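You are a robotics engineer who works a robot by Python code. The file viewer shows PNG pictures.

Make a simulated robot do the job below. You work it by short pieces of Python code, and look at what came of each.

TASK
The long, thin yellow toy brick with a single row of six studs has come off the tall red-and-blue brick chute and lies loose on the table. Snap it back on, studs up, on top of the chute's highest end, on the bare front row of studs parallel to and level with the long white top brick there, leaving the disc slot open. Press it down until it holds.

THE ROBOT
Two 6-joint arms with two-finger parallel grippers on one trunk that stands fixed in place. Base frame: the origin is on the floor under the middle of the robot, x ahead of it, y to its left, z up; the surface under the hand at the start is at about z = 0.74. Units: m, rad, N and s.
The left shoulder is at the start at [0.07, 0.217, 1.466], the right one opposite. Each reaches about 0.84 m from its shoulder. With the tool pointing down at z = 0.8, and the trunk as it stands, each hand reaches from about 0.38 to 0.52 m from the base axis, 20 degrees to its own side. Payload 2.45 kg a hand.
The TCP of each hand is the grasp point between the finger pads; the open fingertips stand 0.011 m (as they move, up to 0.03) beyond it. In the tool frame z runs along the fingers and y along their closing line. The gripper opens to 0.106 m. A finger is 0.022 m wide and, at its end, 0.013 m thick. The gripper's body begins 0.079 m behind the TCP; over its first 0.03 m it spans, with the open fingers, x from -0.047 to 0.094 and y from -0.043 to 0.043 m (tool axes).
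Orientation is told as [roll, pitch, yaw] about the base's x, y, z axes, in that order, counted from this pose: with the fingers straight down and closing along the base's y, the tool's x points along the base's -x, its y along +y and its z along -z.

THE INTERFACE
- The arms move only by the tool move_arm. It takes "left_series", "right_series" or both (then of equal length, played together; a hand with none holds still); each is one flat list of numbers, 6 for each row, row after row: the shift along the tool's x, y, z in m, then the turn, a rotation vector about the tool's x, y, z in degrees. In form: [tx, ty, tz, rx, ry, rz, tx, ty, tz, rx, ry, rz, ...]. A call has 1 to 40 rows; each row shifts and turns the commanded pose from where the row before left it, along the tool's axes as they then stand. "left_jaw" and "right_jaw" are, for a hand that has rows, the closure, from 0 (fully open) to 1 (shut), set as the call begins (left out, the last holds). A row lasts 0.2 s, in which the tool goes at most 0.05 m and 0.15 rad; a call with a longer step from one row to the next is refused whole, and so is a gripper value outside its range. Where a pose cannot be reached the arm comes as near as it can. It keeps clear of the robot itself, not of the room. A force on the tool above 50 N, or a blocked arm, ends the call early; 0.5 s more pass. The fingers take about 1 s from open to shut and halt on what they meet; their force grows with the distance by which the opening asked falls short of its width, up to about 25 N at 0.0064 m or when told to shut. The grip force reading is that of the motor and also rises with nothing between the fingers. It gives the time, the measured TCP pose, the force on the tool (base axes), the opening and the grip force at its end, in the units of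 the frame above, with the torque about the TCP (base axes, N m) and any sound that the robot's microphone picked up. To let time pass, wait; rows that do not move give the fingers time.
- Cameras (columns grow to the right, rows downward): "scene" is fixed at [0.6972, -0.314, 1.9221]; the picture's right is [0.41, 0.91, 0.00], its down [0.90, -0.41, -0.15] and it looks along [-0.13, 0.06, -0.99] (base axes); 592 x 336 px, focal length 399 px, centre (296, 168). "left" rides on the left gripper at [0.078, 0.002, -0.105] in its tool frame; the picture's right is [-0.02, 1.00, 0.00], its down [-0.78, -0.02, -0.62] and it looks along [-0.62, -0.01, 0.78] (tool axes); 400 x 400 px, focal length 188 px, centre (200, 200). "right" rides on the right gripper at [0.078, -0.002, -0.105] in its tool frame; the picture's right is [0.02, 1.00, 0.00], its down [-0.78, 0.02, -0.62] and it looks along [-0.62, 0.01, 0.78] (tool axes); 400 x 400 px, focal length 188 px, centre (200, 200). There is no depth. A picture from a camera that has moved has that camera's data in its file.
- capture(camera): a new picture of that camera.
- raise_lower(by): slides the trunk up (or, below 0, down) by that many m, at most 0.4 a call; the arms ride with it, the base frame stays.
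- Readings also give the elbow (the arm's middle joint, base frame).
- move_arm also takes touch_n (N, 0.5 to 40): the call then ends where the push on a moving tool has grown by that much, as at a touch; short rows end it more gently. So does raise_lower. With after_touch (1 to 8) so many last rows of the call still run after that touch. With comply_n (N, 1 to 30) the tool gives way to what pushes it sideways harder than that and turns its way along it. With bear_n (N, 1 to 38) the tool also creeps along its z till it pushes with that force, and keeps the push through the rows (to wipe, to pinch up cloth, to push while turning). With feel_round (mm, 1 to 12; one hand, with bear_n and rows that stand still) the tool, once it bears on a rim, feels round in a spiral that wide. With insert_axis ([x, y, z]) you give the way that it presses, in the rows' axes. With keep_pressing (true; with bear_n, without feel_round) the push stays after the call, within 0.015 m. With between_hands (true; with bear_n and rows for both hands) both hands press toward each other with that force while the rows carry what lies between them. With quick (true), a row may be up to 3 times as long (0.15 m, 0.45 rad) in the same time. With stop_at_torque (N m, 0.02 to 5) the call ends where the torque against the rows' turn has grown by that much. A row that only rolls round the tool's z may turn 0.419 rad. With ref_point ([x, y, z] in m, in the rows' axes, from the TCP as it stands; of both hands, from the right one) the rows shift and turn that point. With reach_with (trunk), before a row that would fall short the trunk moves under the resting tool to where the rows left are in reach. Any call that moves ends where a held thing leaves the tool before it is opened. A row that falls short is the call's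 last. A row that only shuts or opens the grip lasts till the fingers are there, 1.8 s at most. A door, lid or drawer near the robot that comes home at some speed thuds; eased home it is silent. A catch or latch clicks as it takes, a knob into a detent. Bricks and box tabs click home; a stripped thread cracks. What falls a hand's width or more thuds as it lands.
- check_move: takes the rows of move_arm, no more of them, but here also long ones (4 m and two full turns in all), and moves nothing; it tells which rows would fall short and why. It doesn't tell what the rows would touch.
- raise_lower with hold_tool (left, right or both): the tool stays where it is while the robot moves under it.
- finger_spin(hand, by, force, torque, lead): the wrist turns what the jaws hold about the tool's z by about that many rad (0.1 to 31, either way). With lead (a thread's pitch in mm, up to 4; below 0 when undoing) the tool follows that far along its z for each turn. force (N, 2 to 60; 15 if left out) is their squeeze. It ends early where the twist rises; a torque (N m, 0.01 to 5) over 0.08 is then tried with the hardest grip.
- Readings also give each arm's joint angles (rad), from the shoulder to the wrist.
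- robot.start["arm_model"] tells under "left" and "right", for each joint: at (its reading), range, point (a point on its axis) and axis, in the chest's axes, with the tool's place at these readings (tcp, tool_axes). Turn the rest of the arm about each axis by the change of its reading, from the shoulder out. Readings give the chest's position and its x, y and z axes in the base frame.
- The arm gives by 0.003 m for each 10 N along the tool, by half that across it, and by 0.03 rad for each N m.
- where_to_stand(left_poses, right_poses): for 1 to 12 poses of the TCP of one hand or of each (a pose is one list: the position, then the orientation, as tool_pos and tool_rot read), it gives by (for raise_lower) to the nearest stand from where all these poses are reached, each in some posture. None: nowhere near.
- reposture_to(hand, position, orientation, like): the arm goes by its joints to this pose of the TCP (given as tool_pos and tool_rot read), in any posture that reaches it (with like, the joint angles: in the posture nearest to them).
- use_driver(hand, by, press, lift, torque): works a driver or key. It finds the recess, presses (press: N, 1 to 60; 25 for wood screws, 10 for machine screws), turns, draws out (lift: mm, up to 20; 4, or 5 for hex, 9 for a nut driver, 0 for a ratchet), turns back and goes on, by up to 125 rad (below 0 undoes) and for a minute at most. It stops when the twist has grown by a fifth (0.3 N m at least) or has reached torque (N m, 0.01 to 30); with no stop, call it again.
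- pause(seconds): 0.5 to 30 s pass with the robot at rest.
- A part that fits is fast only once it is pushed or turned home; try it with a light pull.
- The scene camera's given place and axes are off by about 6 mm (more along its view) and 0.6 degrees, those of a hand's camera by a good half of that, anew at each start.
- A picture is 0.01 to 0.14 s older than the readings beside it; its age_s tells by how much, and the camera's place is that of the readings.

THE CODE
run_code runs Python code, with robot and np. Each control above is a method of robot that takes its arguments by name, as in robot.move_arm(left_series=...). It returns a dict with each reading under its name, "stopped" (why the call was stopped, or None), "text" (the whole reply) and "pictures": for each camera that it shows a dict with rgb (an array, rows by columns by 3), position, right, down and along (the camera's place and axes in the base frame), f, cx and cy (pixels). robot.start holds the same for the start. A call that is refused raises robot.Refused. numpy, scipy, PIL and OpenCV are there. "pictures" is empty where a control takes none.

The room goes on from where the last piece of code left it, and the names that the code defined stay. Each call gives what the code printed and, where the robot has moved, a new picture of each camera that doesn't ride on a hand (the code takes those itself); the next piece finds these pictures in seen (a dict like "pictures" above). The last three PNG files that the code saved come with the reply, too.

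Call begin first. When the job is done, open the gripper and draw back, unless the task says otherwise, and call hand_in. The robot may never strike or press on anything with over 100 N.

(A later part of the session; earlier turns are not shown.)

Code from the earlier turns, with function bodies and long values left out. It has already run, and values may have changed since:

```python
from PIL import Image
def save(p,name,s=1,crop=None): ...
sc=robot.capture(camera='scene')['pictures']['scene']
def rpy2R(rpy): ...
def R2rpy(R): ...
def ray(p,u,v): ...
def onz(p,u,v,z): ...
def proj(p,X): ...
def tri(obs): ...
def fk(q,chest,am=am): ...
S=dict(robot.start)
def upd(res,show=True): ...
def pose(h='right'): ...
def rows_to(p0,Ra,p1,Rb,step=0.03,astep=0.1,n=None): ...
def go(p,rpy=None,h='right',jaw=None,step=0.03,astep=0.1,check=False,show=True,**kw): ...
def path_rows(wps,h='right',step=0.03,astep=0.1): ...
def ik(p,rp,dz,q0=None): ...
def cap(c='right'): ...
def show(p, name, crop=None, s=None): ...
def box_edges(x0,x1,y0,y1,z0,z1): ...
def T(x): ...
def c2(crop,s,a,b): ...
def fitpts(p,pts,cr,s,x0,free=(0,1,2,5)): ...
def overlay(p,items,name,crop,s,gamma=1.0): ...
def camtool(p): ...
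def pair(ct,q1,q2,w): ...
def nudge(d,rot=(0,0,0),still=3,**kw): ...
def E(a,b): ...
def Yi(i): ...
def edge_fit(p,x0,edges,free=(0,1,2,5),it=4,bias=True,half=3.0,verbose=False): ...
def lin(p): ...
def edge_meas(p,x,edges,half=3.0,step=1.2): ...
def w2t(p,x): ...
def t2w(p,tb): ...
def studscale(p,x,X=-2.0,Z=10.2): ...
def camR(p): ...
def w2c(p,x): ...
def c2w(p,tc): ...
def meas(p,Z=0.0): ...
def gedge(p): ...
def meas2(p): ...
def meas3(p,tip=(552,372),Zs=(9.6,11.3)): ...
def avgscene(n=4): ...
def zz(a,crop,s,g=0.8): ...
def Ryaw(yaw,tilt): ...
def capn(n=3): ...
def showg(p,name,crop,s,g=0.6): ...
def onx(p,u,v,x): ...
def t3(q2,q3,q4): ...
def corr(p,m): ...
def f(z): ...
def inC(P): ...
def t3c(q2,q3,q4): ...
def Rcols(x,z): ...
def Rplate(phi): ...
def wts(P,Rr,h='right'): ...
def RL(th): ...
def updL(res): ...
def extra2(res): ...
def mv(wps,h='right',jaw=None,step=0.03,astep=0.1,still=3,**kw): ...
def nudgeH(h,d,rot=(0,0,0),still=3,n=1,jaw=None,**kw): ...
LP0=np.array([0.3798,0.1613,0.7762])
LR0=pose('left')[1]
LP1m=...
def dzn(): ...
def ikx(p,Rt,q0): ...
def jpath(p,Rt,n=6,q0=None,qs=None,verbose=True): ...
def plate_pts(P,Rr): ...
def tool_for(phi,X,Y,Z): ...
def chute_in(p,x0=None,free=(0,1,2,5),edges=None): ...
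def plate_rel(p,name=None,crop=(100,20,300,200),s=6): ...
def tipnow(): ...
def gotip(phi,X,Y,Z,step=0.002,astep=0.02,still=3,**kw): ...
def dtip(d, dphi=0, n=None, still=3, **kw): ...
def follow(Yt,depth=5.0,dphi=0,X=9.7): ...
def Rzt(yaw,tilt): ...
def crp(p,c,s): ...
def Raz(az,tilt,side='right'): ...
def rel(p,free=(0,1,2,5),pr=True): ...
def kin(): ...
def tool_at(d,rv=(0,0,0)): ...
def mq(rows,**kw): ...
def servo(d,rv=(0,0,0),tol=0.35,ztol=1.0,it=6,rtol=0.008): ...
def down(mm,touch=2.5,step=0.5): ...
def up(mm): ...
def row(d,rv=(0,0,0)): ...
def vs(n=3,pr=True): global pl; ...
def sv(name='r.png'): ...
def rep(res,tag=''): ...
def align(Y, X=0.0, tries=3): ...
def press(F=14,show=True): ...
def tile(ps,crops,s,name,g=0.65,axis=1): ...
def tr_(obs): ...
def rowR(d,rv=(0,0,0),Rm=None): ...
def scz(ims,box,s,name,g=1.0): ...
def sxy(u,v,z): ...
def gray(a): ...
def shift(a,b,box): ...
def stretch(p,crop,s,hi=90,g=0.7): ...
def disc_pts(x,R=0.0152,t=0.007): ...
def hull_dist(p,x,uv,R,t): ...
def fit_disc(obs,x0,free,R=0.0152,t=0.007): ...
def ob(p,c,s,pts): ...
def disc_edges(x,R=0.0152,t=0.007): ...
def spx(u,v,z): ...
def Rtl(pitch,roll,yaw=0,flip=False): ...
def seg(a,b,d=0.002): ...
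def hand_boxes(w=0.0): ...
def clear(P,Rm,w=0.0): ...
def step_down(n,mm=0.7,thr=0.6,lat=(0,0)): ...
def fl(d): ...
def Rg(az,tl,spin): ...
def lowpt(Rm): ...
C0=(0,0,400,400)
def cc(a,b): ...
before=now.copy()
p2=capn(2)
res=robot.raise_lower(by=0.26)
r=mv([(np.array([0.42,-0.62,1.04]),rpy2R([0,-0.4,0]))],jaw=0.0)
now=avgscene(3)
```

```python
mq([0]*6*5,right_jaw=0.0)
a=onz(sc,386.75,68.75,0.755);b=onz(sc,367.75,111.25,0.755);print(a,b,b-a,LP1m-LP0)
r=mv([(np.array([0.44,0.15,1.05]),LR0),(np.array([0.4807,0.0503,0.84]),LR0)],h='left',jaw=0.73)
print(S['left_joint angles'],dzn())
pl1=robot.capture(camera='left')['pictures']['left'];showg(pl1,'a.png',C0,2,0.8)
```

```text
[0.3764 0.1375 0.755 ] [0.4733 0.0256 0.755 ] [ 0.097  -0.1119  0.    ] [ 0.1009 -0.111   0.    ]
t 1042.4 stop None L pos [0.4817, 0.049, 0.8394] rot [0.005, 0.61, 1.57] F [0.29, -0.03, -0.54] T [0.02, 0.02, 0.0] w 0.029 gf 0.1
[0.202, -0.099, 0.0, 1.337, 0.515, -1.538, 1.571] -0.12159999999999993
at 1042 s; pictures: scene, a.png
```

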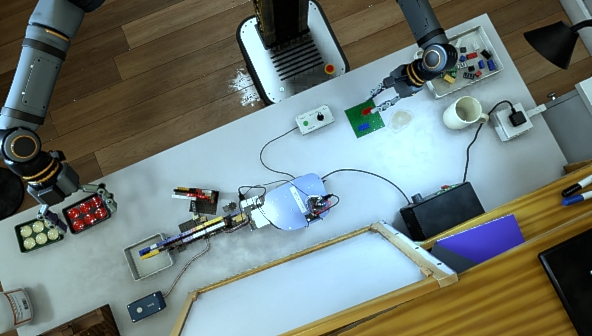

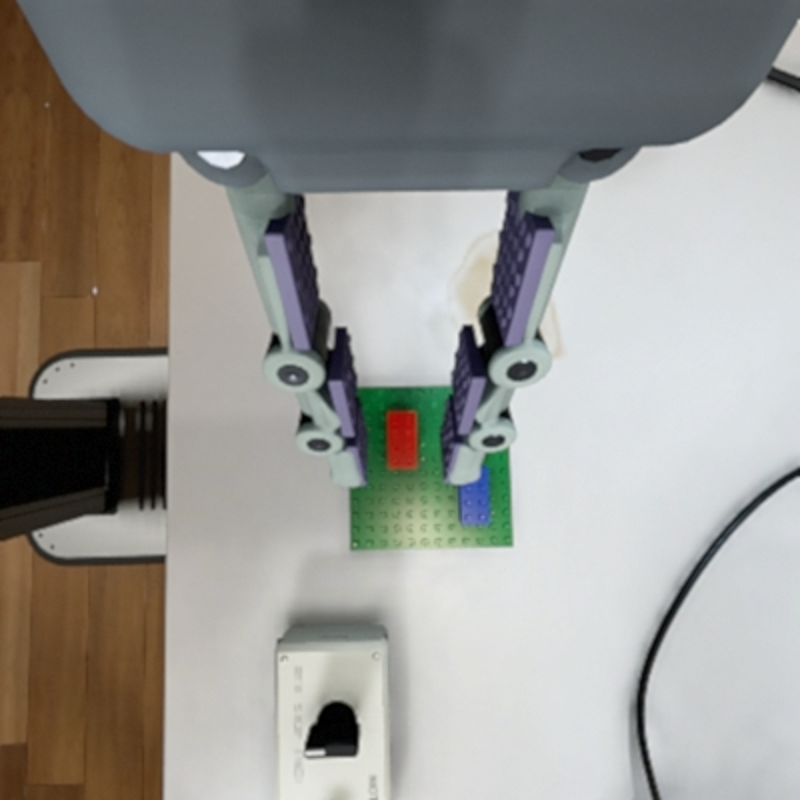

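```python
print(onz(pl1,*cc(402,440),0.7545))
r=mv([(np.array([0.4800,0.0503,0.795]),LR0)],h='left',step=0.015)
r=mv([(np.array([0.4800,0.0503,0.7762]),LR0)],h='left',step=0.004,touch_n=4)
pl2=robot.capture(camera='left')['pictures']['left'];showg(pl2,'a.png',(100,80,300,280),4,0.8)
```

```text
[0.4825 0.0367 0.7545]
t 1043.7 stop None L pos [0.4798, 0.0515, 0.7959] rot [0.005, 0.61, 1.57] F [0.1, -0.07, -1.01] T [0.02, 0.04, -0.01] w 0.029 gf 0.0
t 1045.5 stop None L pos [0.4799, 0.0525, 0.7768] rot [0.001, 0.605, 1.567] F [0.26, 0.15, 0.27] T [-0.01, -0.02, -0.01] w 0.029 gf 0.0
at 1046 s; pictures: scene, a.png
```

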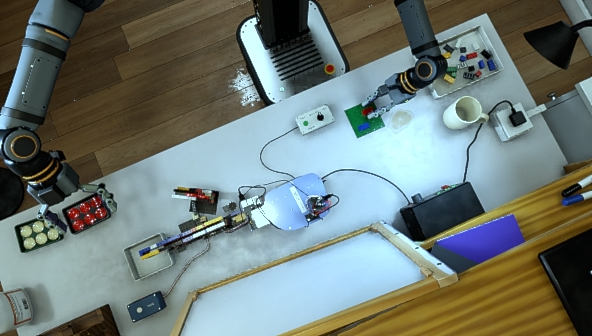

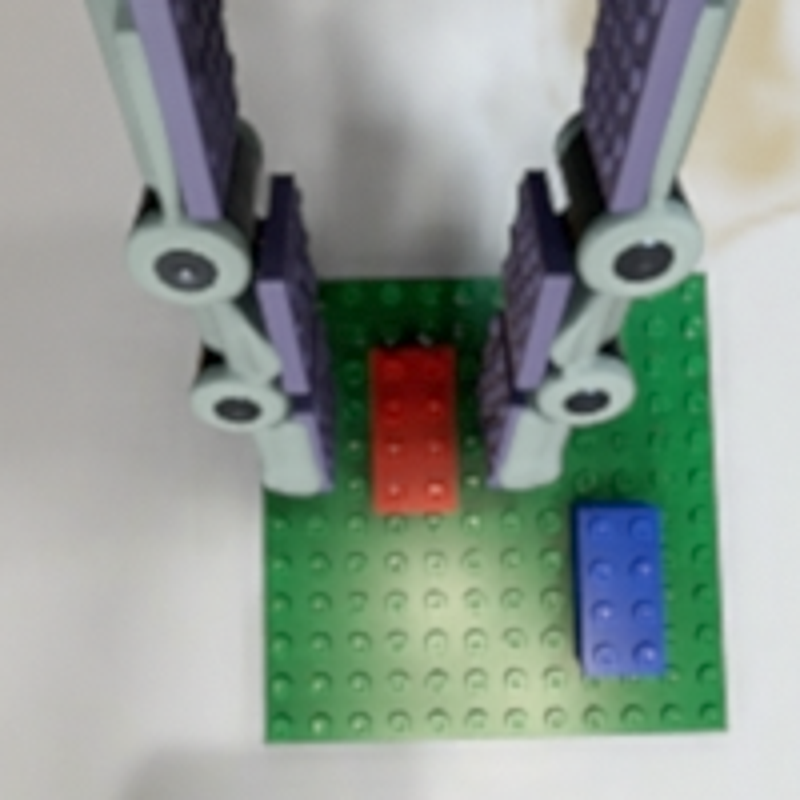

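```python
res=robot.move_arm(left_series=[0.]*6*6,left_jaw=1.0);updL(res)
Pg=pose('left')[0].copy()
r=mv([(Pg+[0,0,0.012],LR0)],h='left',step=0.004)
pl3=robot.capture(camera='left')['pictures']['left'];showg(pl3,'a.png',(100,80,300,280),4,0.8)
```

```text
t 1047.3 stop None L pos [0.4799, 0.0521, 0.7768] rot [0.003, 0.603, 1.57] F [0.12, 0.12, -0.11] T [-0.01, -0.04, 0.03] w 0.0161 gf 24.7
t 1048.8 stop None L pos [0.4801, 0.0535, 0.7879] rot [0.001, 0.614, 1.569] F [0.24, 0.27, -0.08] T [0.01, -0.02, 0.01] w 0.0161 gf 25.3
at 1049 s; pictures: scene, a.png
```

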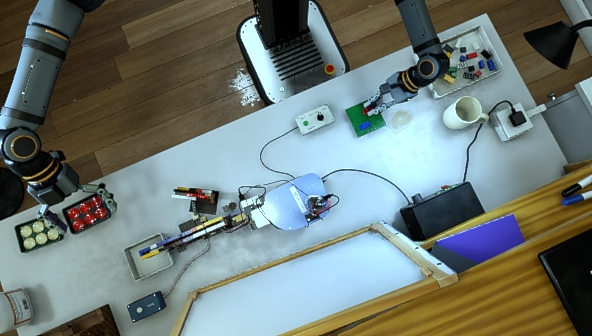

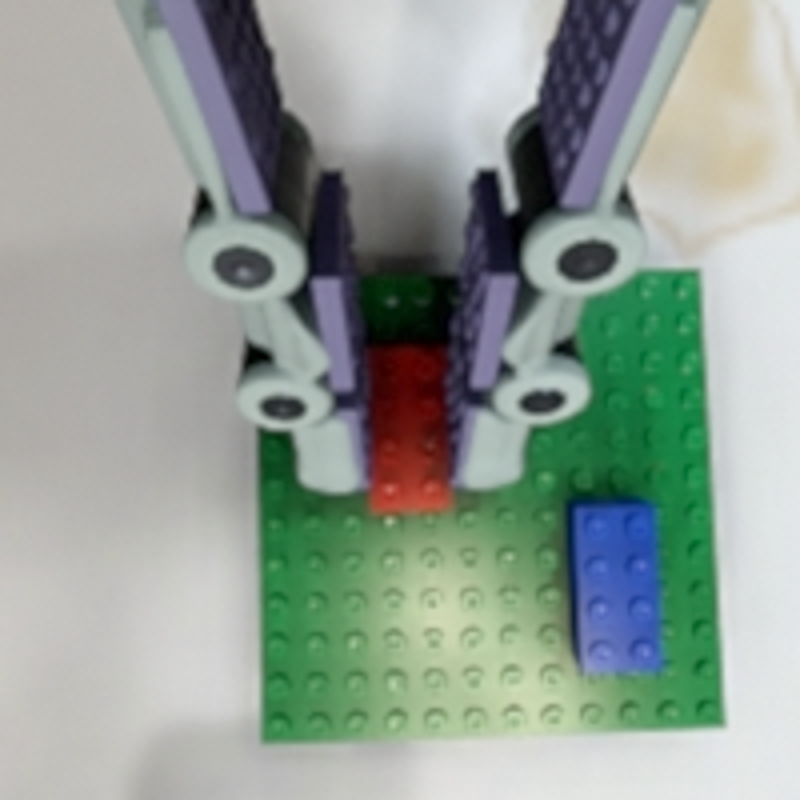

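```python
T0=Pg+np.array([-0.098,0.111,0])
r=mv([(np.array([T0[0],Pg[1],Pg[2]+0.012]),LR0),(T0+[0,0,0.012],LR0)],h='left',step=0.015)
assert r is not None and not r['stopped']
r=mv([(T0+[0,0,-0.0005],LR0)],h='left',step=0.002,touch_n=2)
res=robot.pause(seconds=0.6);updL(res)
pl3=robot.capture(camera='left')['pictures']['left'];showg(pl3,'a.png',C0,2,0.8)
```

```text
t 1052.5 stop None L pos [0.3821, 0.1607, 0.7902] rot [0.005, 0.604, 1.572] F [-0.02, 0.05, -0.34] T [0.02, 0.02, 0.0] w 0.0161 gf 24.5
t 1054.9 stop None L pos [0.3834, 0.1641, 0.7761] rot [0.003, 0.604, 1.572] F [0.19, 0.03, -0.33] T [0.02, -0.01, 0.01] w 0.0161 gf 24.9
t 1055.5 stop None L pos [0.3833, 0.1642, 0.7761] rot [0.003, 0.604, 1.572] F [0.1, -0.26, 0.06] T [-0.04, 0.02, -0.01] w 0.0161 gf 24.8
at 1056 s; pictures: scene, a.png
```

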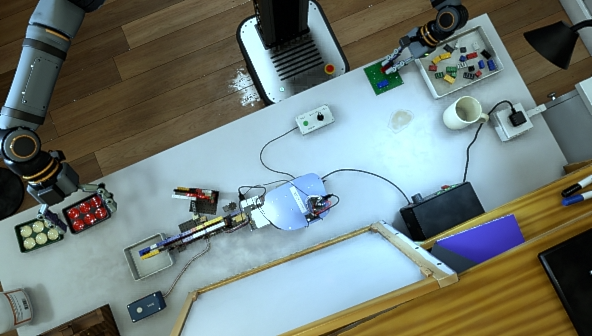

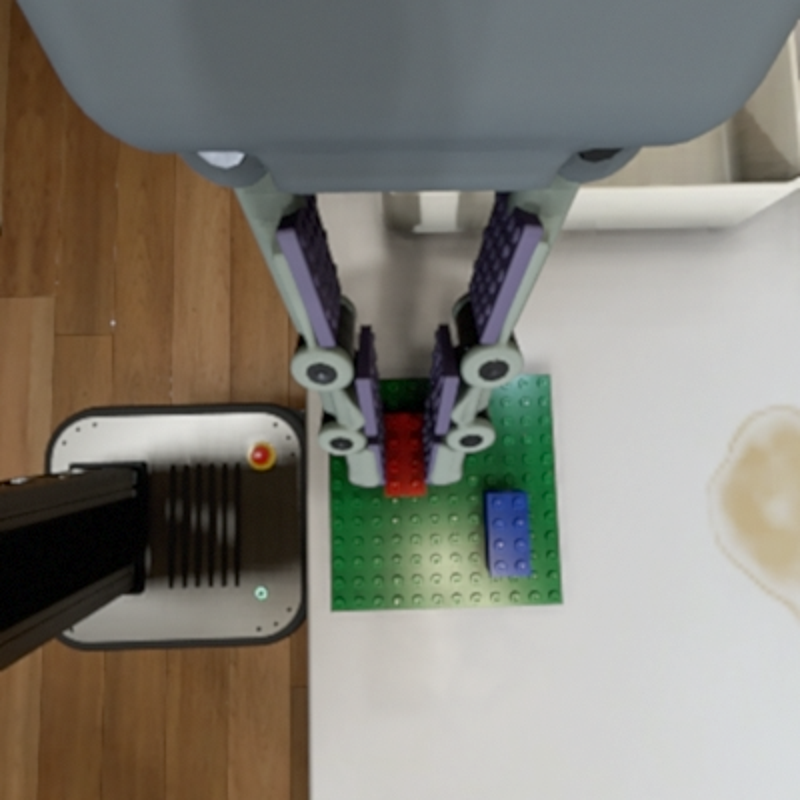

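```python
res=robot.move_arm(left_series=[0.]*6*5,left_jaw=0.73);updL(res)
P=pose('left')[0]
r=mv([(P+[0,0,0.03],LR0)],h='left',step=0.01,still=1)
r=mv([(np.array([0.39,0.22,1.02]),LR0)],h='left',jaw=0.0)
now=avgscene(4)
Image.fromarray(now.astype('uint8')).resize((1184,672),Image.BICUBIC).save('b.png')
scz([sc['rgb'],now],(320,40,440,150),4,'a.png',0.8)
scz([sc['rgb'],now],(110,160,350,300),3,'c.png',0.8)
print(shift(sc['rgb'],now,(360,55,408,98)))
```

```text
t 1057.1 stop None L pos [0.3824, 0.1644, 0.7767] rot [-0.007, 0.607, 1.566] F [-0.05, 0.02, -0.04] T [0.04, 0.01, 0.03] w 0.029 gf 0.0
t 1058.4 stop None L pos [0.3803, 0.1639, 0.8066] rot [0.008, 0.612, 1.575] F [-0.5, -0.5, -0.4] T [0.0, 0.01, 0.0] w 0.029 gf 0.0
t 1061.6 stop None L pos [0.3899, 0.2194, 1.0203] rot [0.009, 0.607, 1.568] F [0.21, -0.02, 0.25] T [-0.02, -0.04, -0.02] w 0.1054 gf 0.0
[-0.5 -1.4]
at 1062 s; pictures: scene, b.png, a.png, c.png
```

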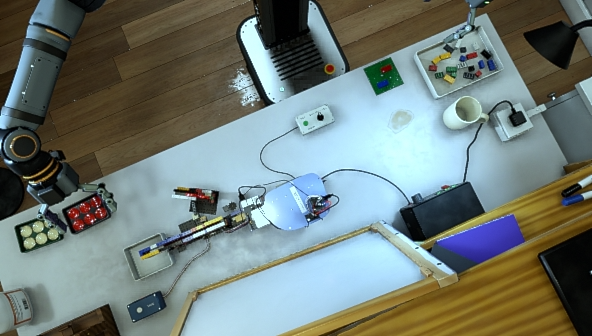

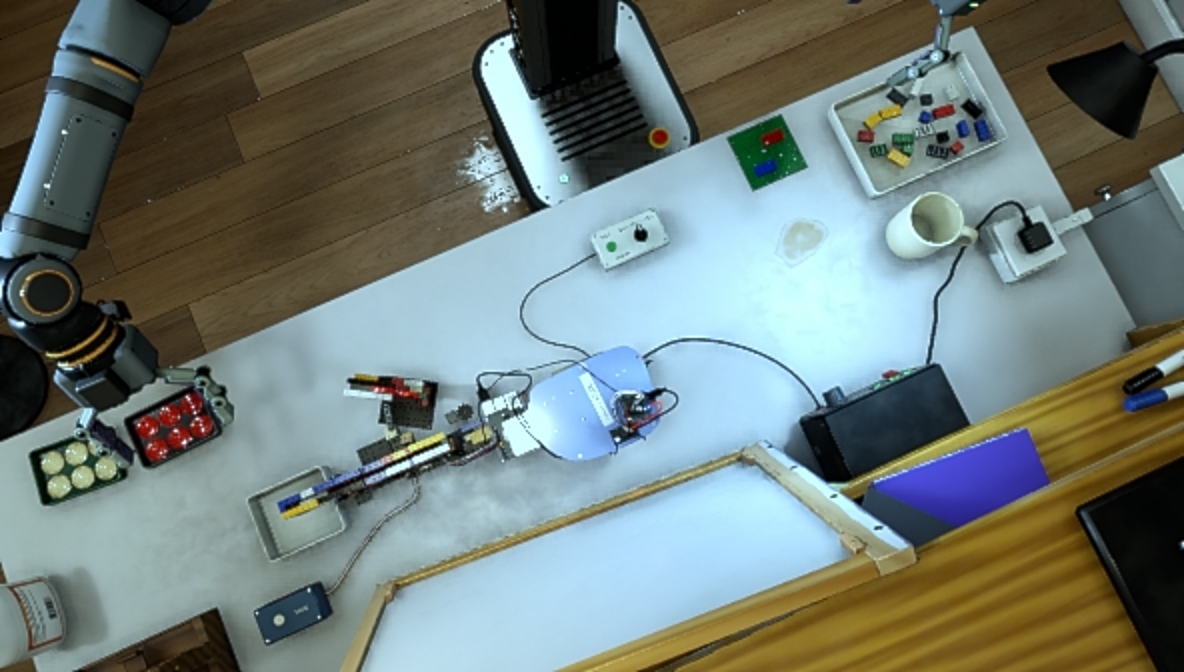

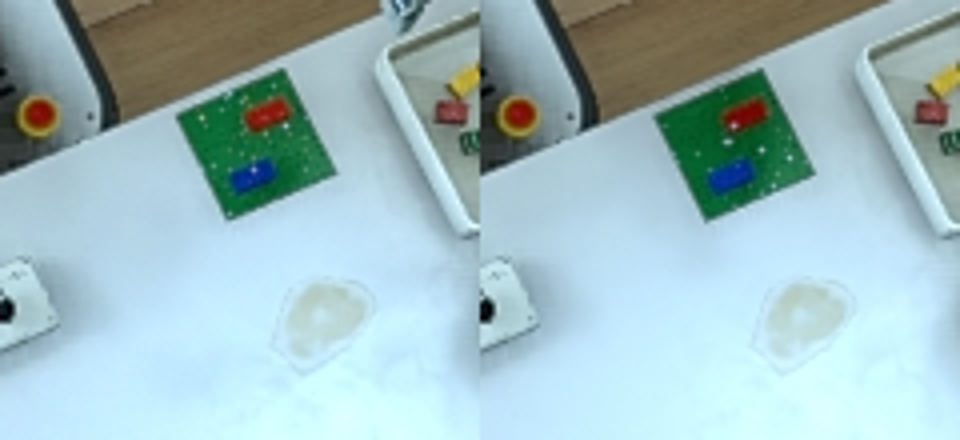

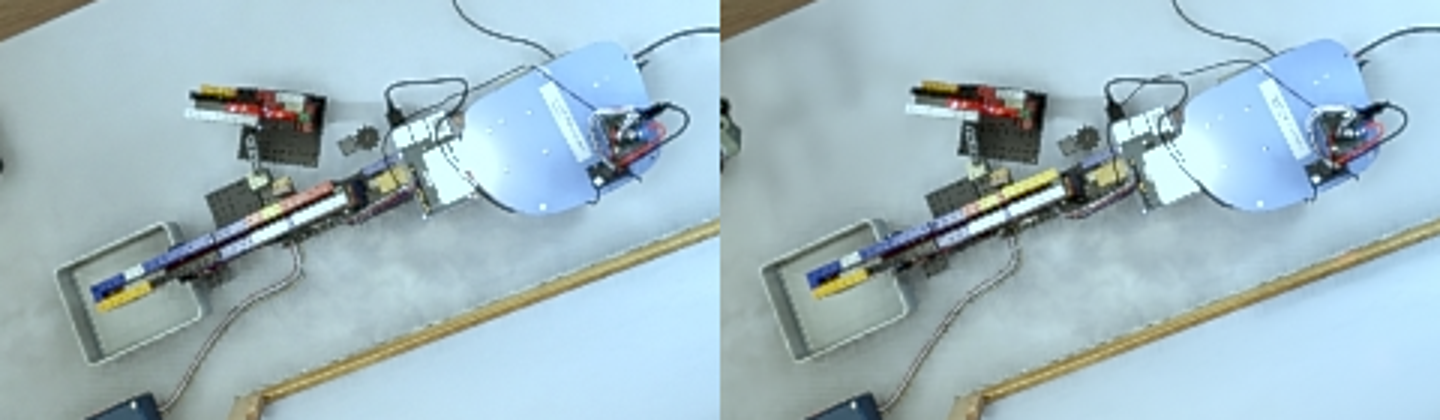

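```python
Rv=rpy2R([0,-0.2,0])
w=jpath((0.545,-0.50,1.0),Rv,n=8)
for P,Rm in w: print(np.round(P,3),clear(P,Rm,0.106)['tower'])
if min(P[2] for P,_ in w)>0.96:
    r=mv(w)
    pf=capn(3);showg(pf,'a.png',C0,2,0.8)
    print(proj(pf,np.array([0.61,-0.50,0.886])))
    u,v=proj(pf,np.array([0.61,-0.50,0.886]));u=int(u);v=int(v)
    showg(pf,'b.png',(u-55,v-40,u+55,v+40),9,0.8)
```

```text
q [ 0.46  0.74  0.    1.28  0.71 -1.61 -0.19] err 0.0 [[0.507, -0.682, 1.026], [0.514, -0.647, 1.01], [0.52, -0.615, 0.997], [0.525, -0.586, 0.989], [0.53, -0.56, 0.986], [0.535, -0.538, 0.987], [0.54, -0.518, 0.991], [0.545, -0.5, 1.0]]
[ 0.507 -0.682  1.026] 164.1
[ 0.514 -0.647  1.01 ] 134.7
[ 0.52  -0.615  0.997] 114.8
[ 0.525 -0.586  0.989] 101.5
[ 0.53  -0.56   0.986] 91.7
[ 0.535 -0.538  0.987] 86.3
[ 0.54  -0.518  0.991] 86.2
[ 0.545 -0.5    1.   ] 92.1
t 1065.5 stop None pos [0.5495, -0.4989, 0.9972] rot [-0.005, -0.204, 0.002] F [-0.1, -0.8, 0.3] T [-0.02, 0.02, -0.02] w 0.1058 gf 0.1 {}
[199.6045 161.1865]
at 1066 s; pictures: scene, a.png, b.png
```

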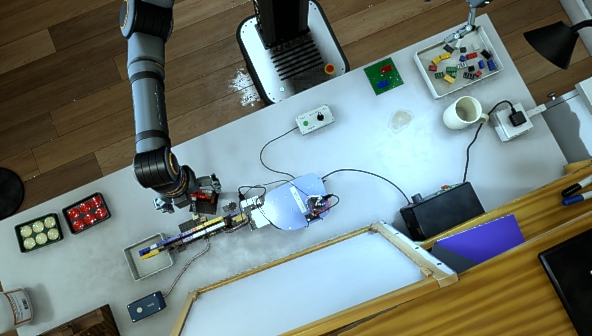

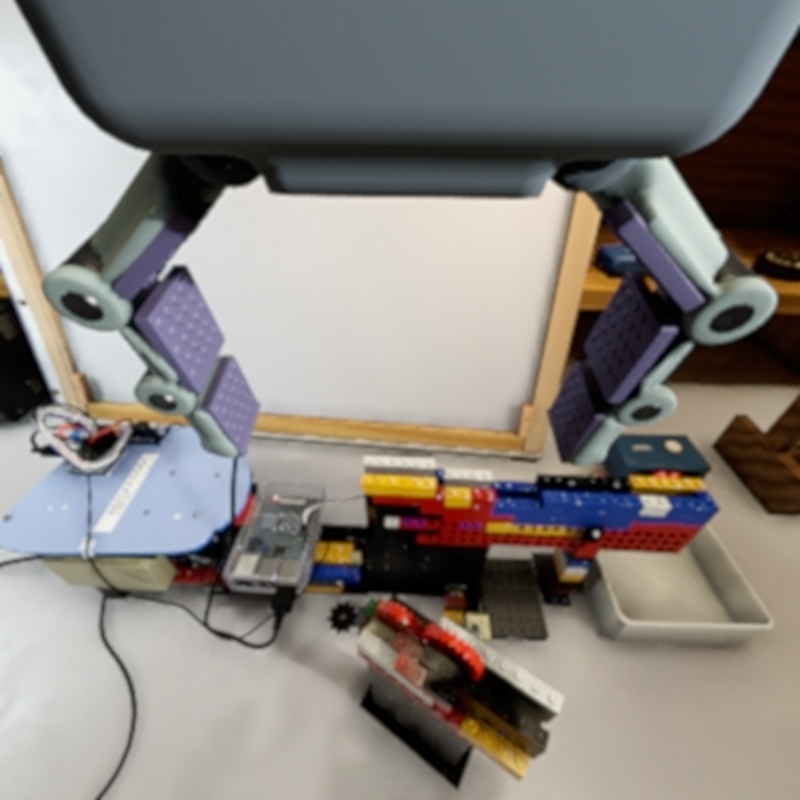

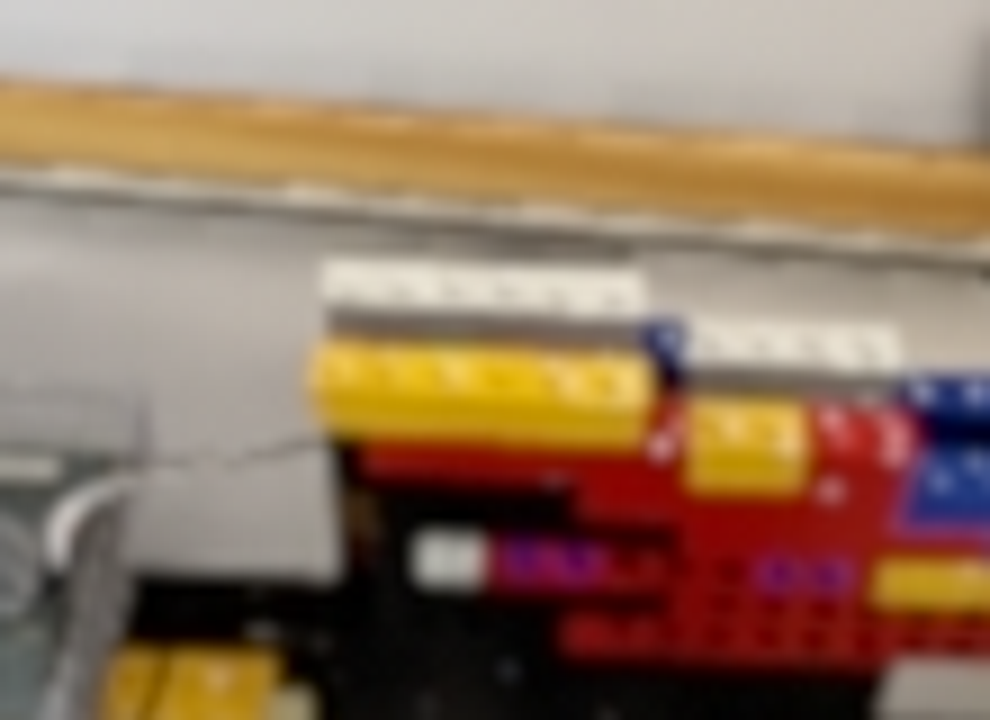

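```python
r=mv([(np.array([0.42,-0.46,1.02]),rpy2R([0,-0.1,0]))])
print(pose('right')[0],pose('left')[0],S['right_grip_width'],S['left_grip_width'])
now=avgscene(3);scz([sc['rgb'],now],(175,195,255,245),8,'a.png',0.8)
```

```text
NOT MOVED: right hand would fall short: row 5 (row 5: the arm can't take that pose from this posture; short by 0.01 m and 0.0 rad; the last pose is in reach with the trunk moved by 0.05 m; with reach_with the robot looks for a place from which the rows are in reach)
[ 0.5495 -0.4989  0.9972] [0.3904 0.2208 1.0193] 0.1058 0.1054
at 1066 s; pictures: scene, a.png
```

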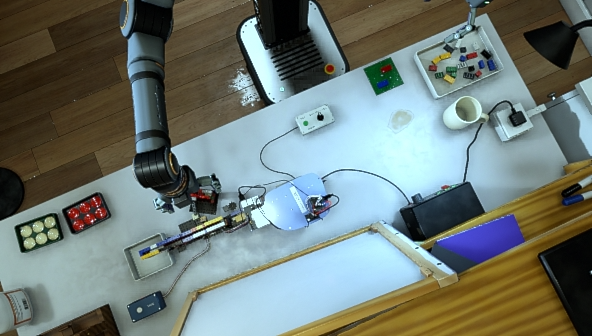

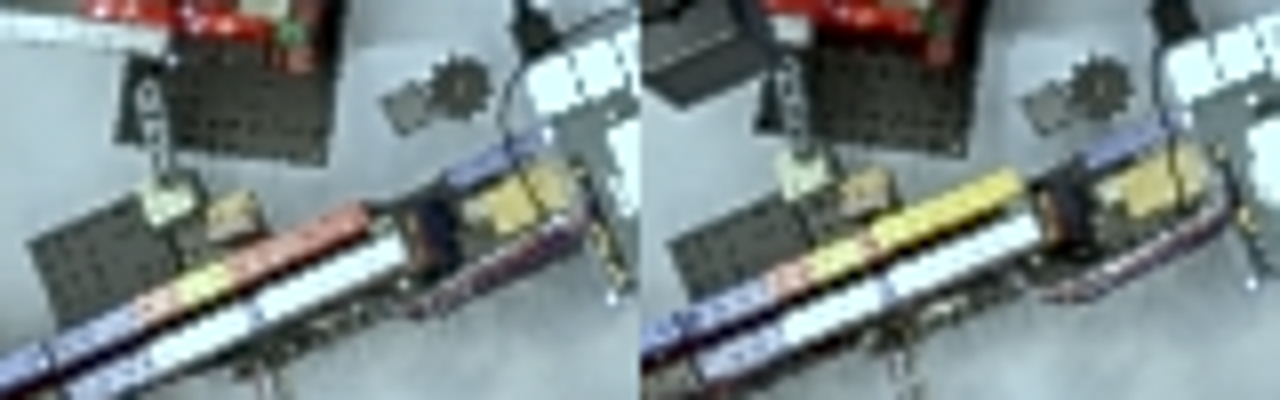

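```python
res=robot.raise_lower(by=0.08);upd(res)
r=mv([(np.array([0.45,-0.48,1.06]),rpy2R([0,-0.15,0]))])
print(pose('right')[0],pose('left')[0],S['right_grip_width'],S['left_grip_width'])
now=avgscene(3);Image.fromarray(now.astype('uint8')).resize((1184,672),Image.BICUBIC).save('b.png')
```

```text
t 1067.2 stop None pos [0.5495, -0.4992, 1.078] rot [-0.003, -0.204, 0.002] F [0.6, -0.2, 0.4] T [0.02, -0.03, -0.03] w 0.1058 gf 0.1 {}
t 1068.8 stop None pos [0.451, -0.4794, 1.0618] rot [-0.003, -0.152, -0.003] F [-0.5, 0.1, -0.1] T [0.03, -0.01, 0.0] w 0.1058 gf 0.0 {}
[ 0.451  -0.4794  1.0618] [0.3906 0.2205 1.1003] 0.1058 0.1054
at 1069 s; pictures: scene, b.png
```

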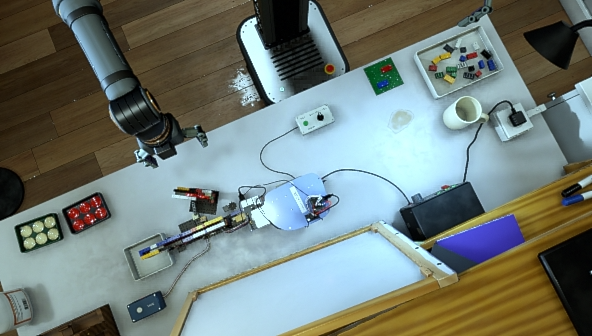

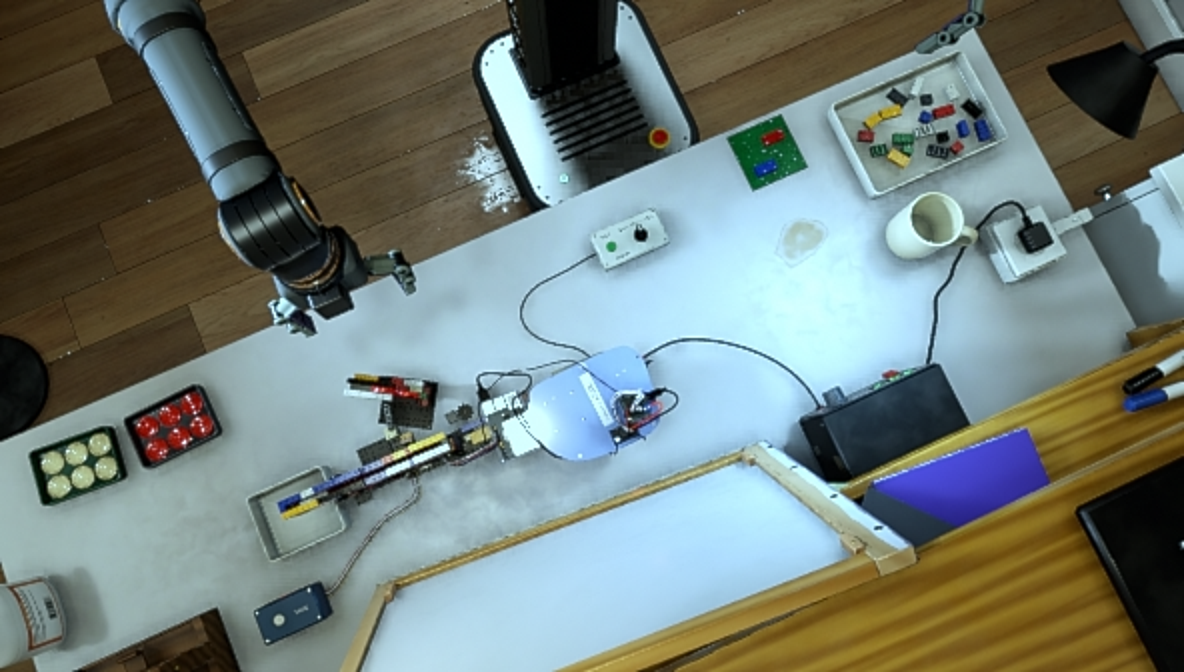

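Request:
hand_in()

```text
Handed in.
```

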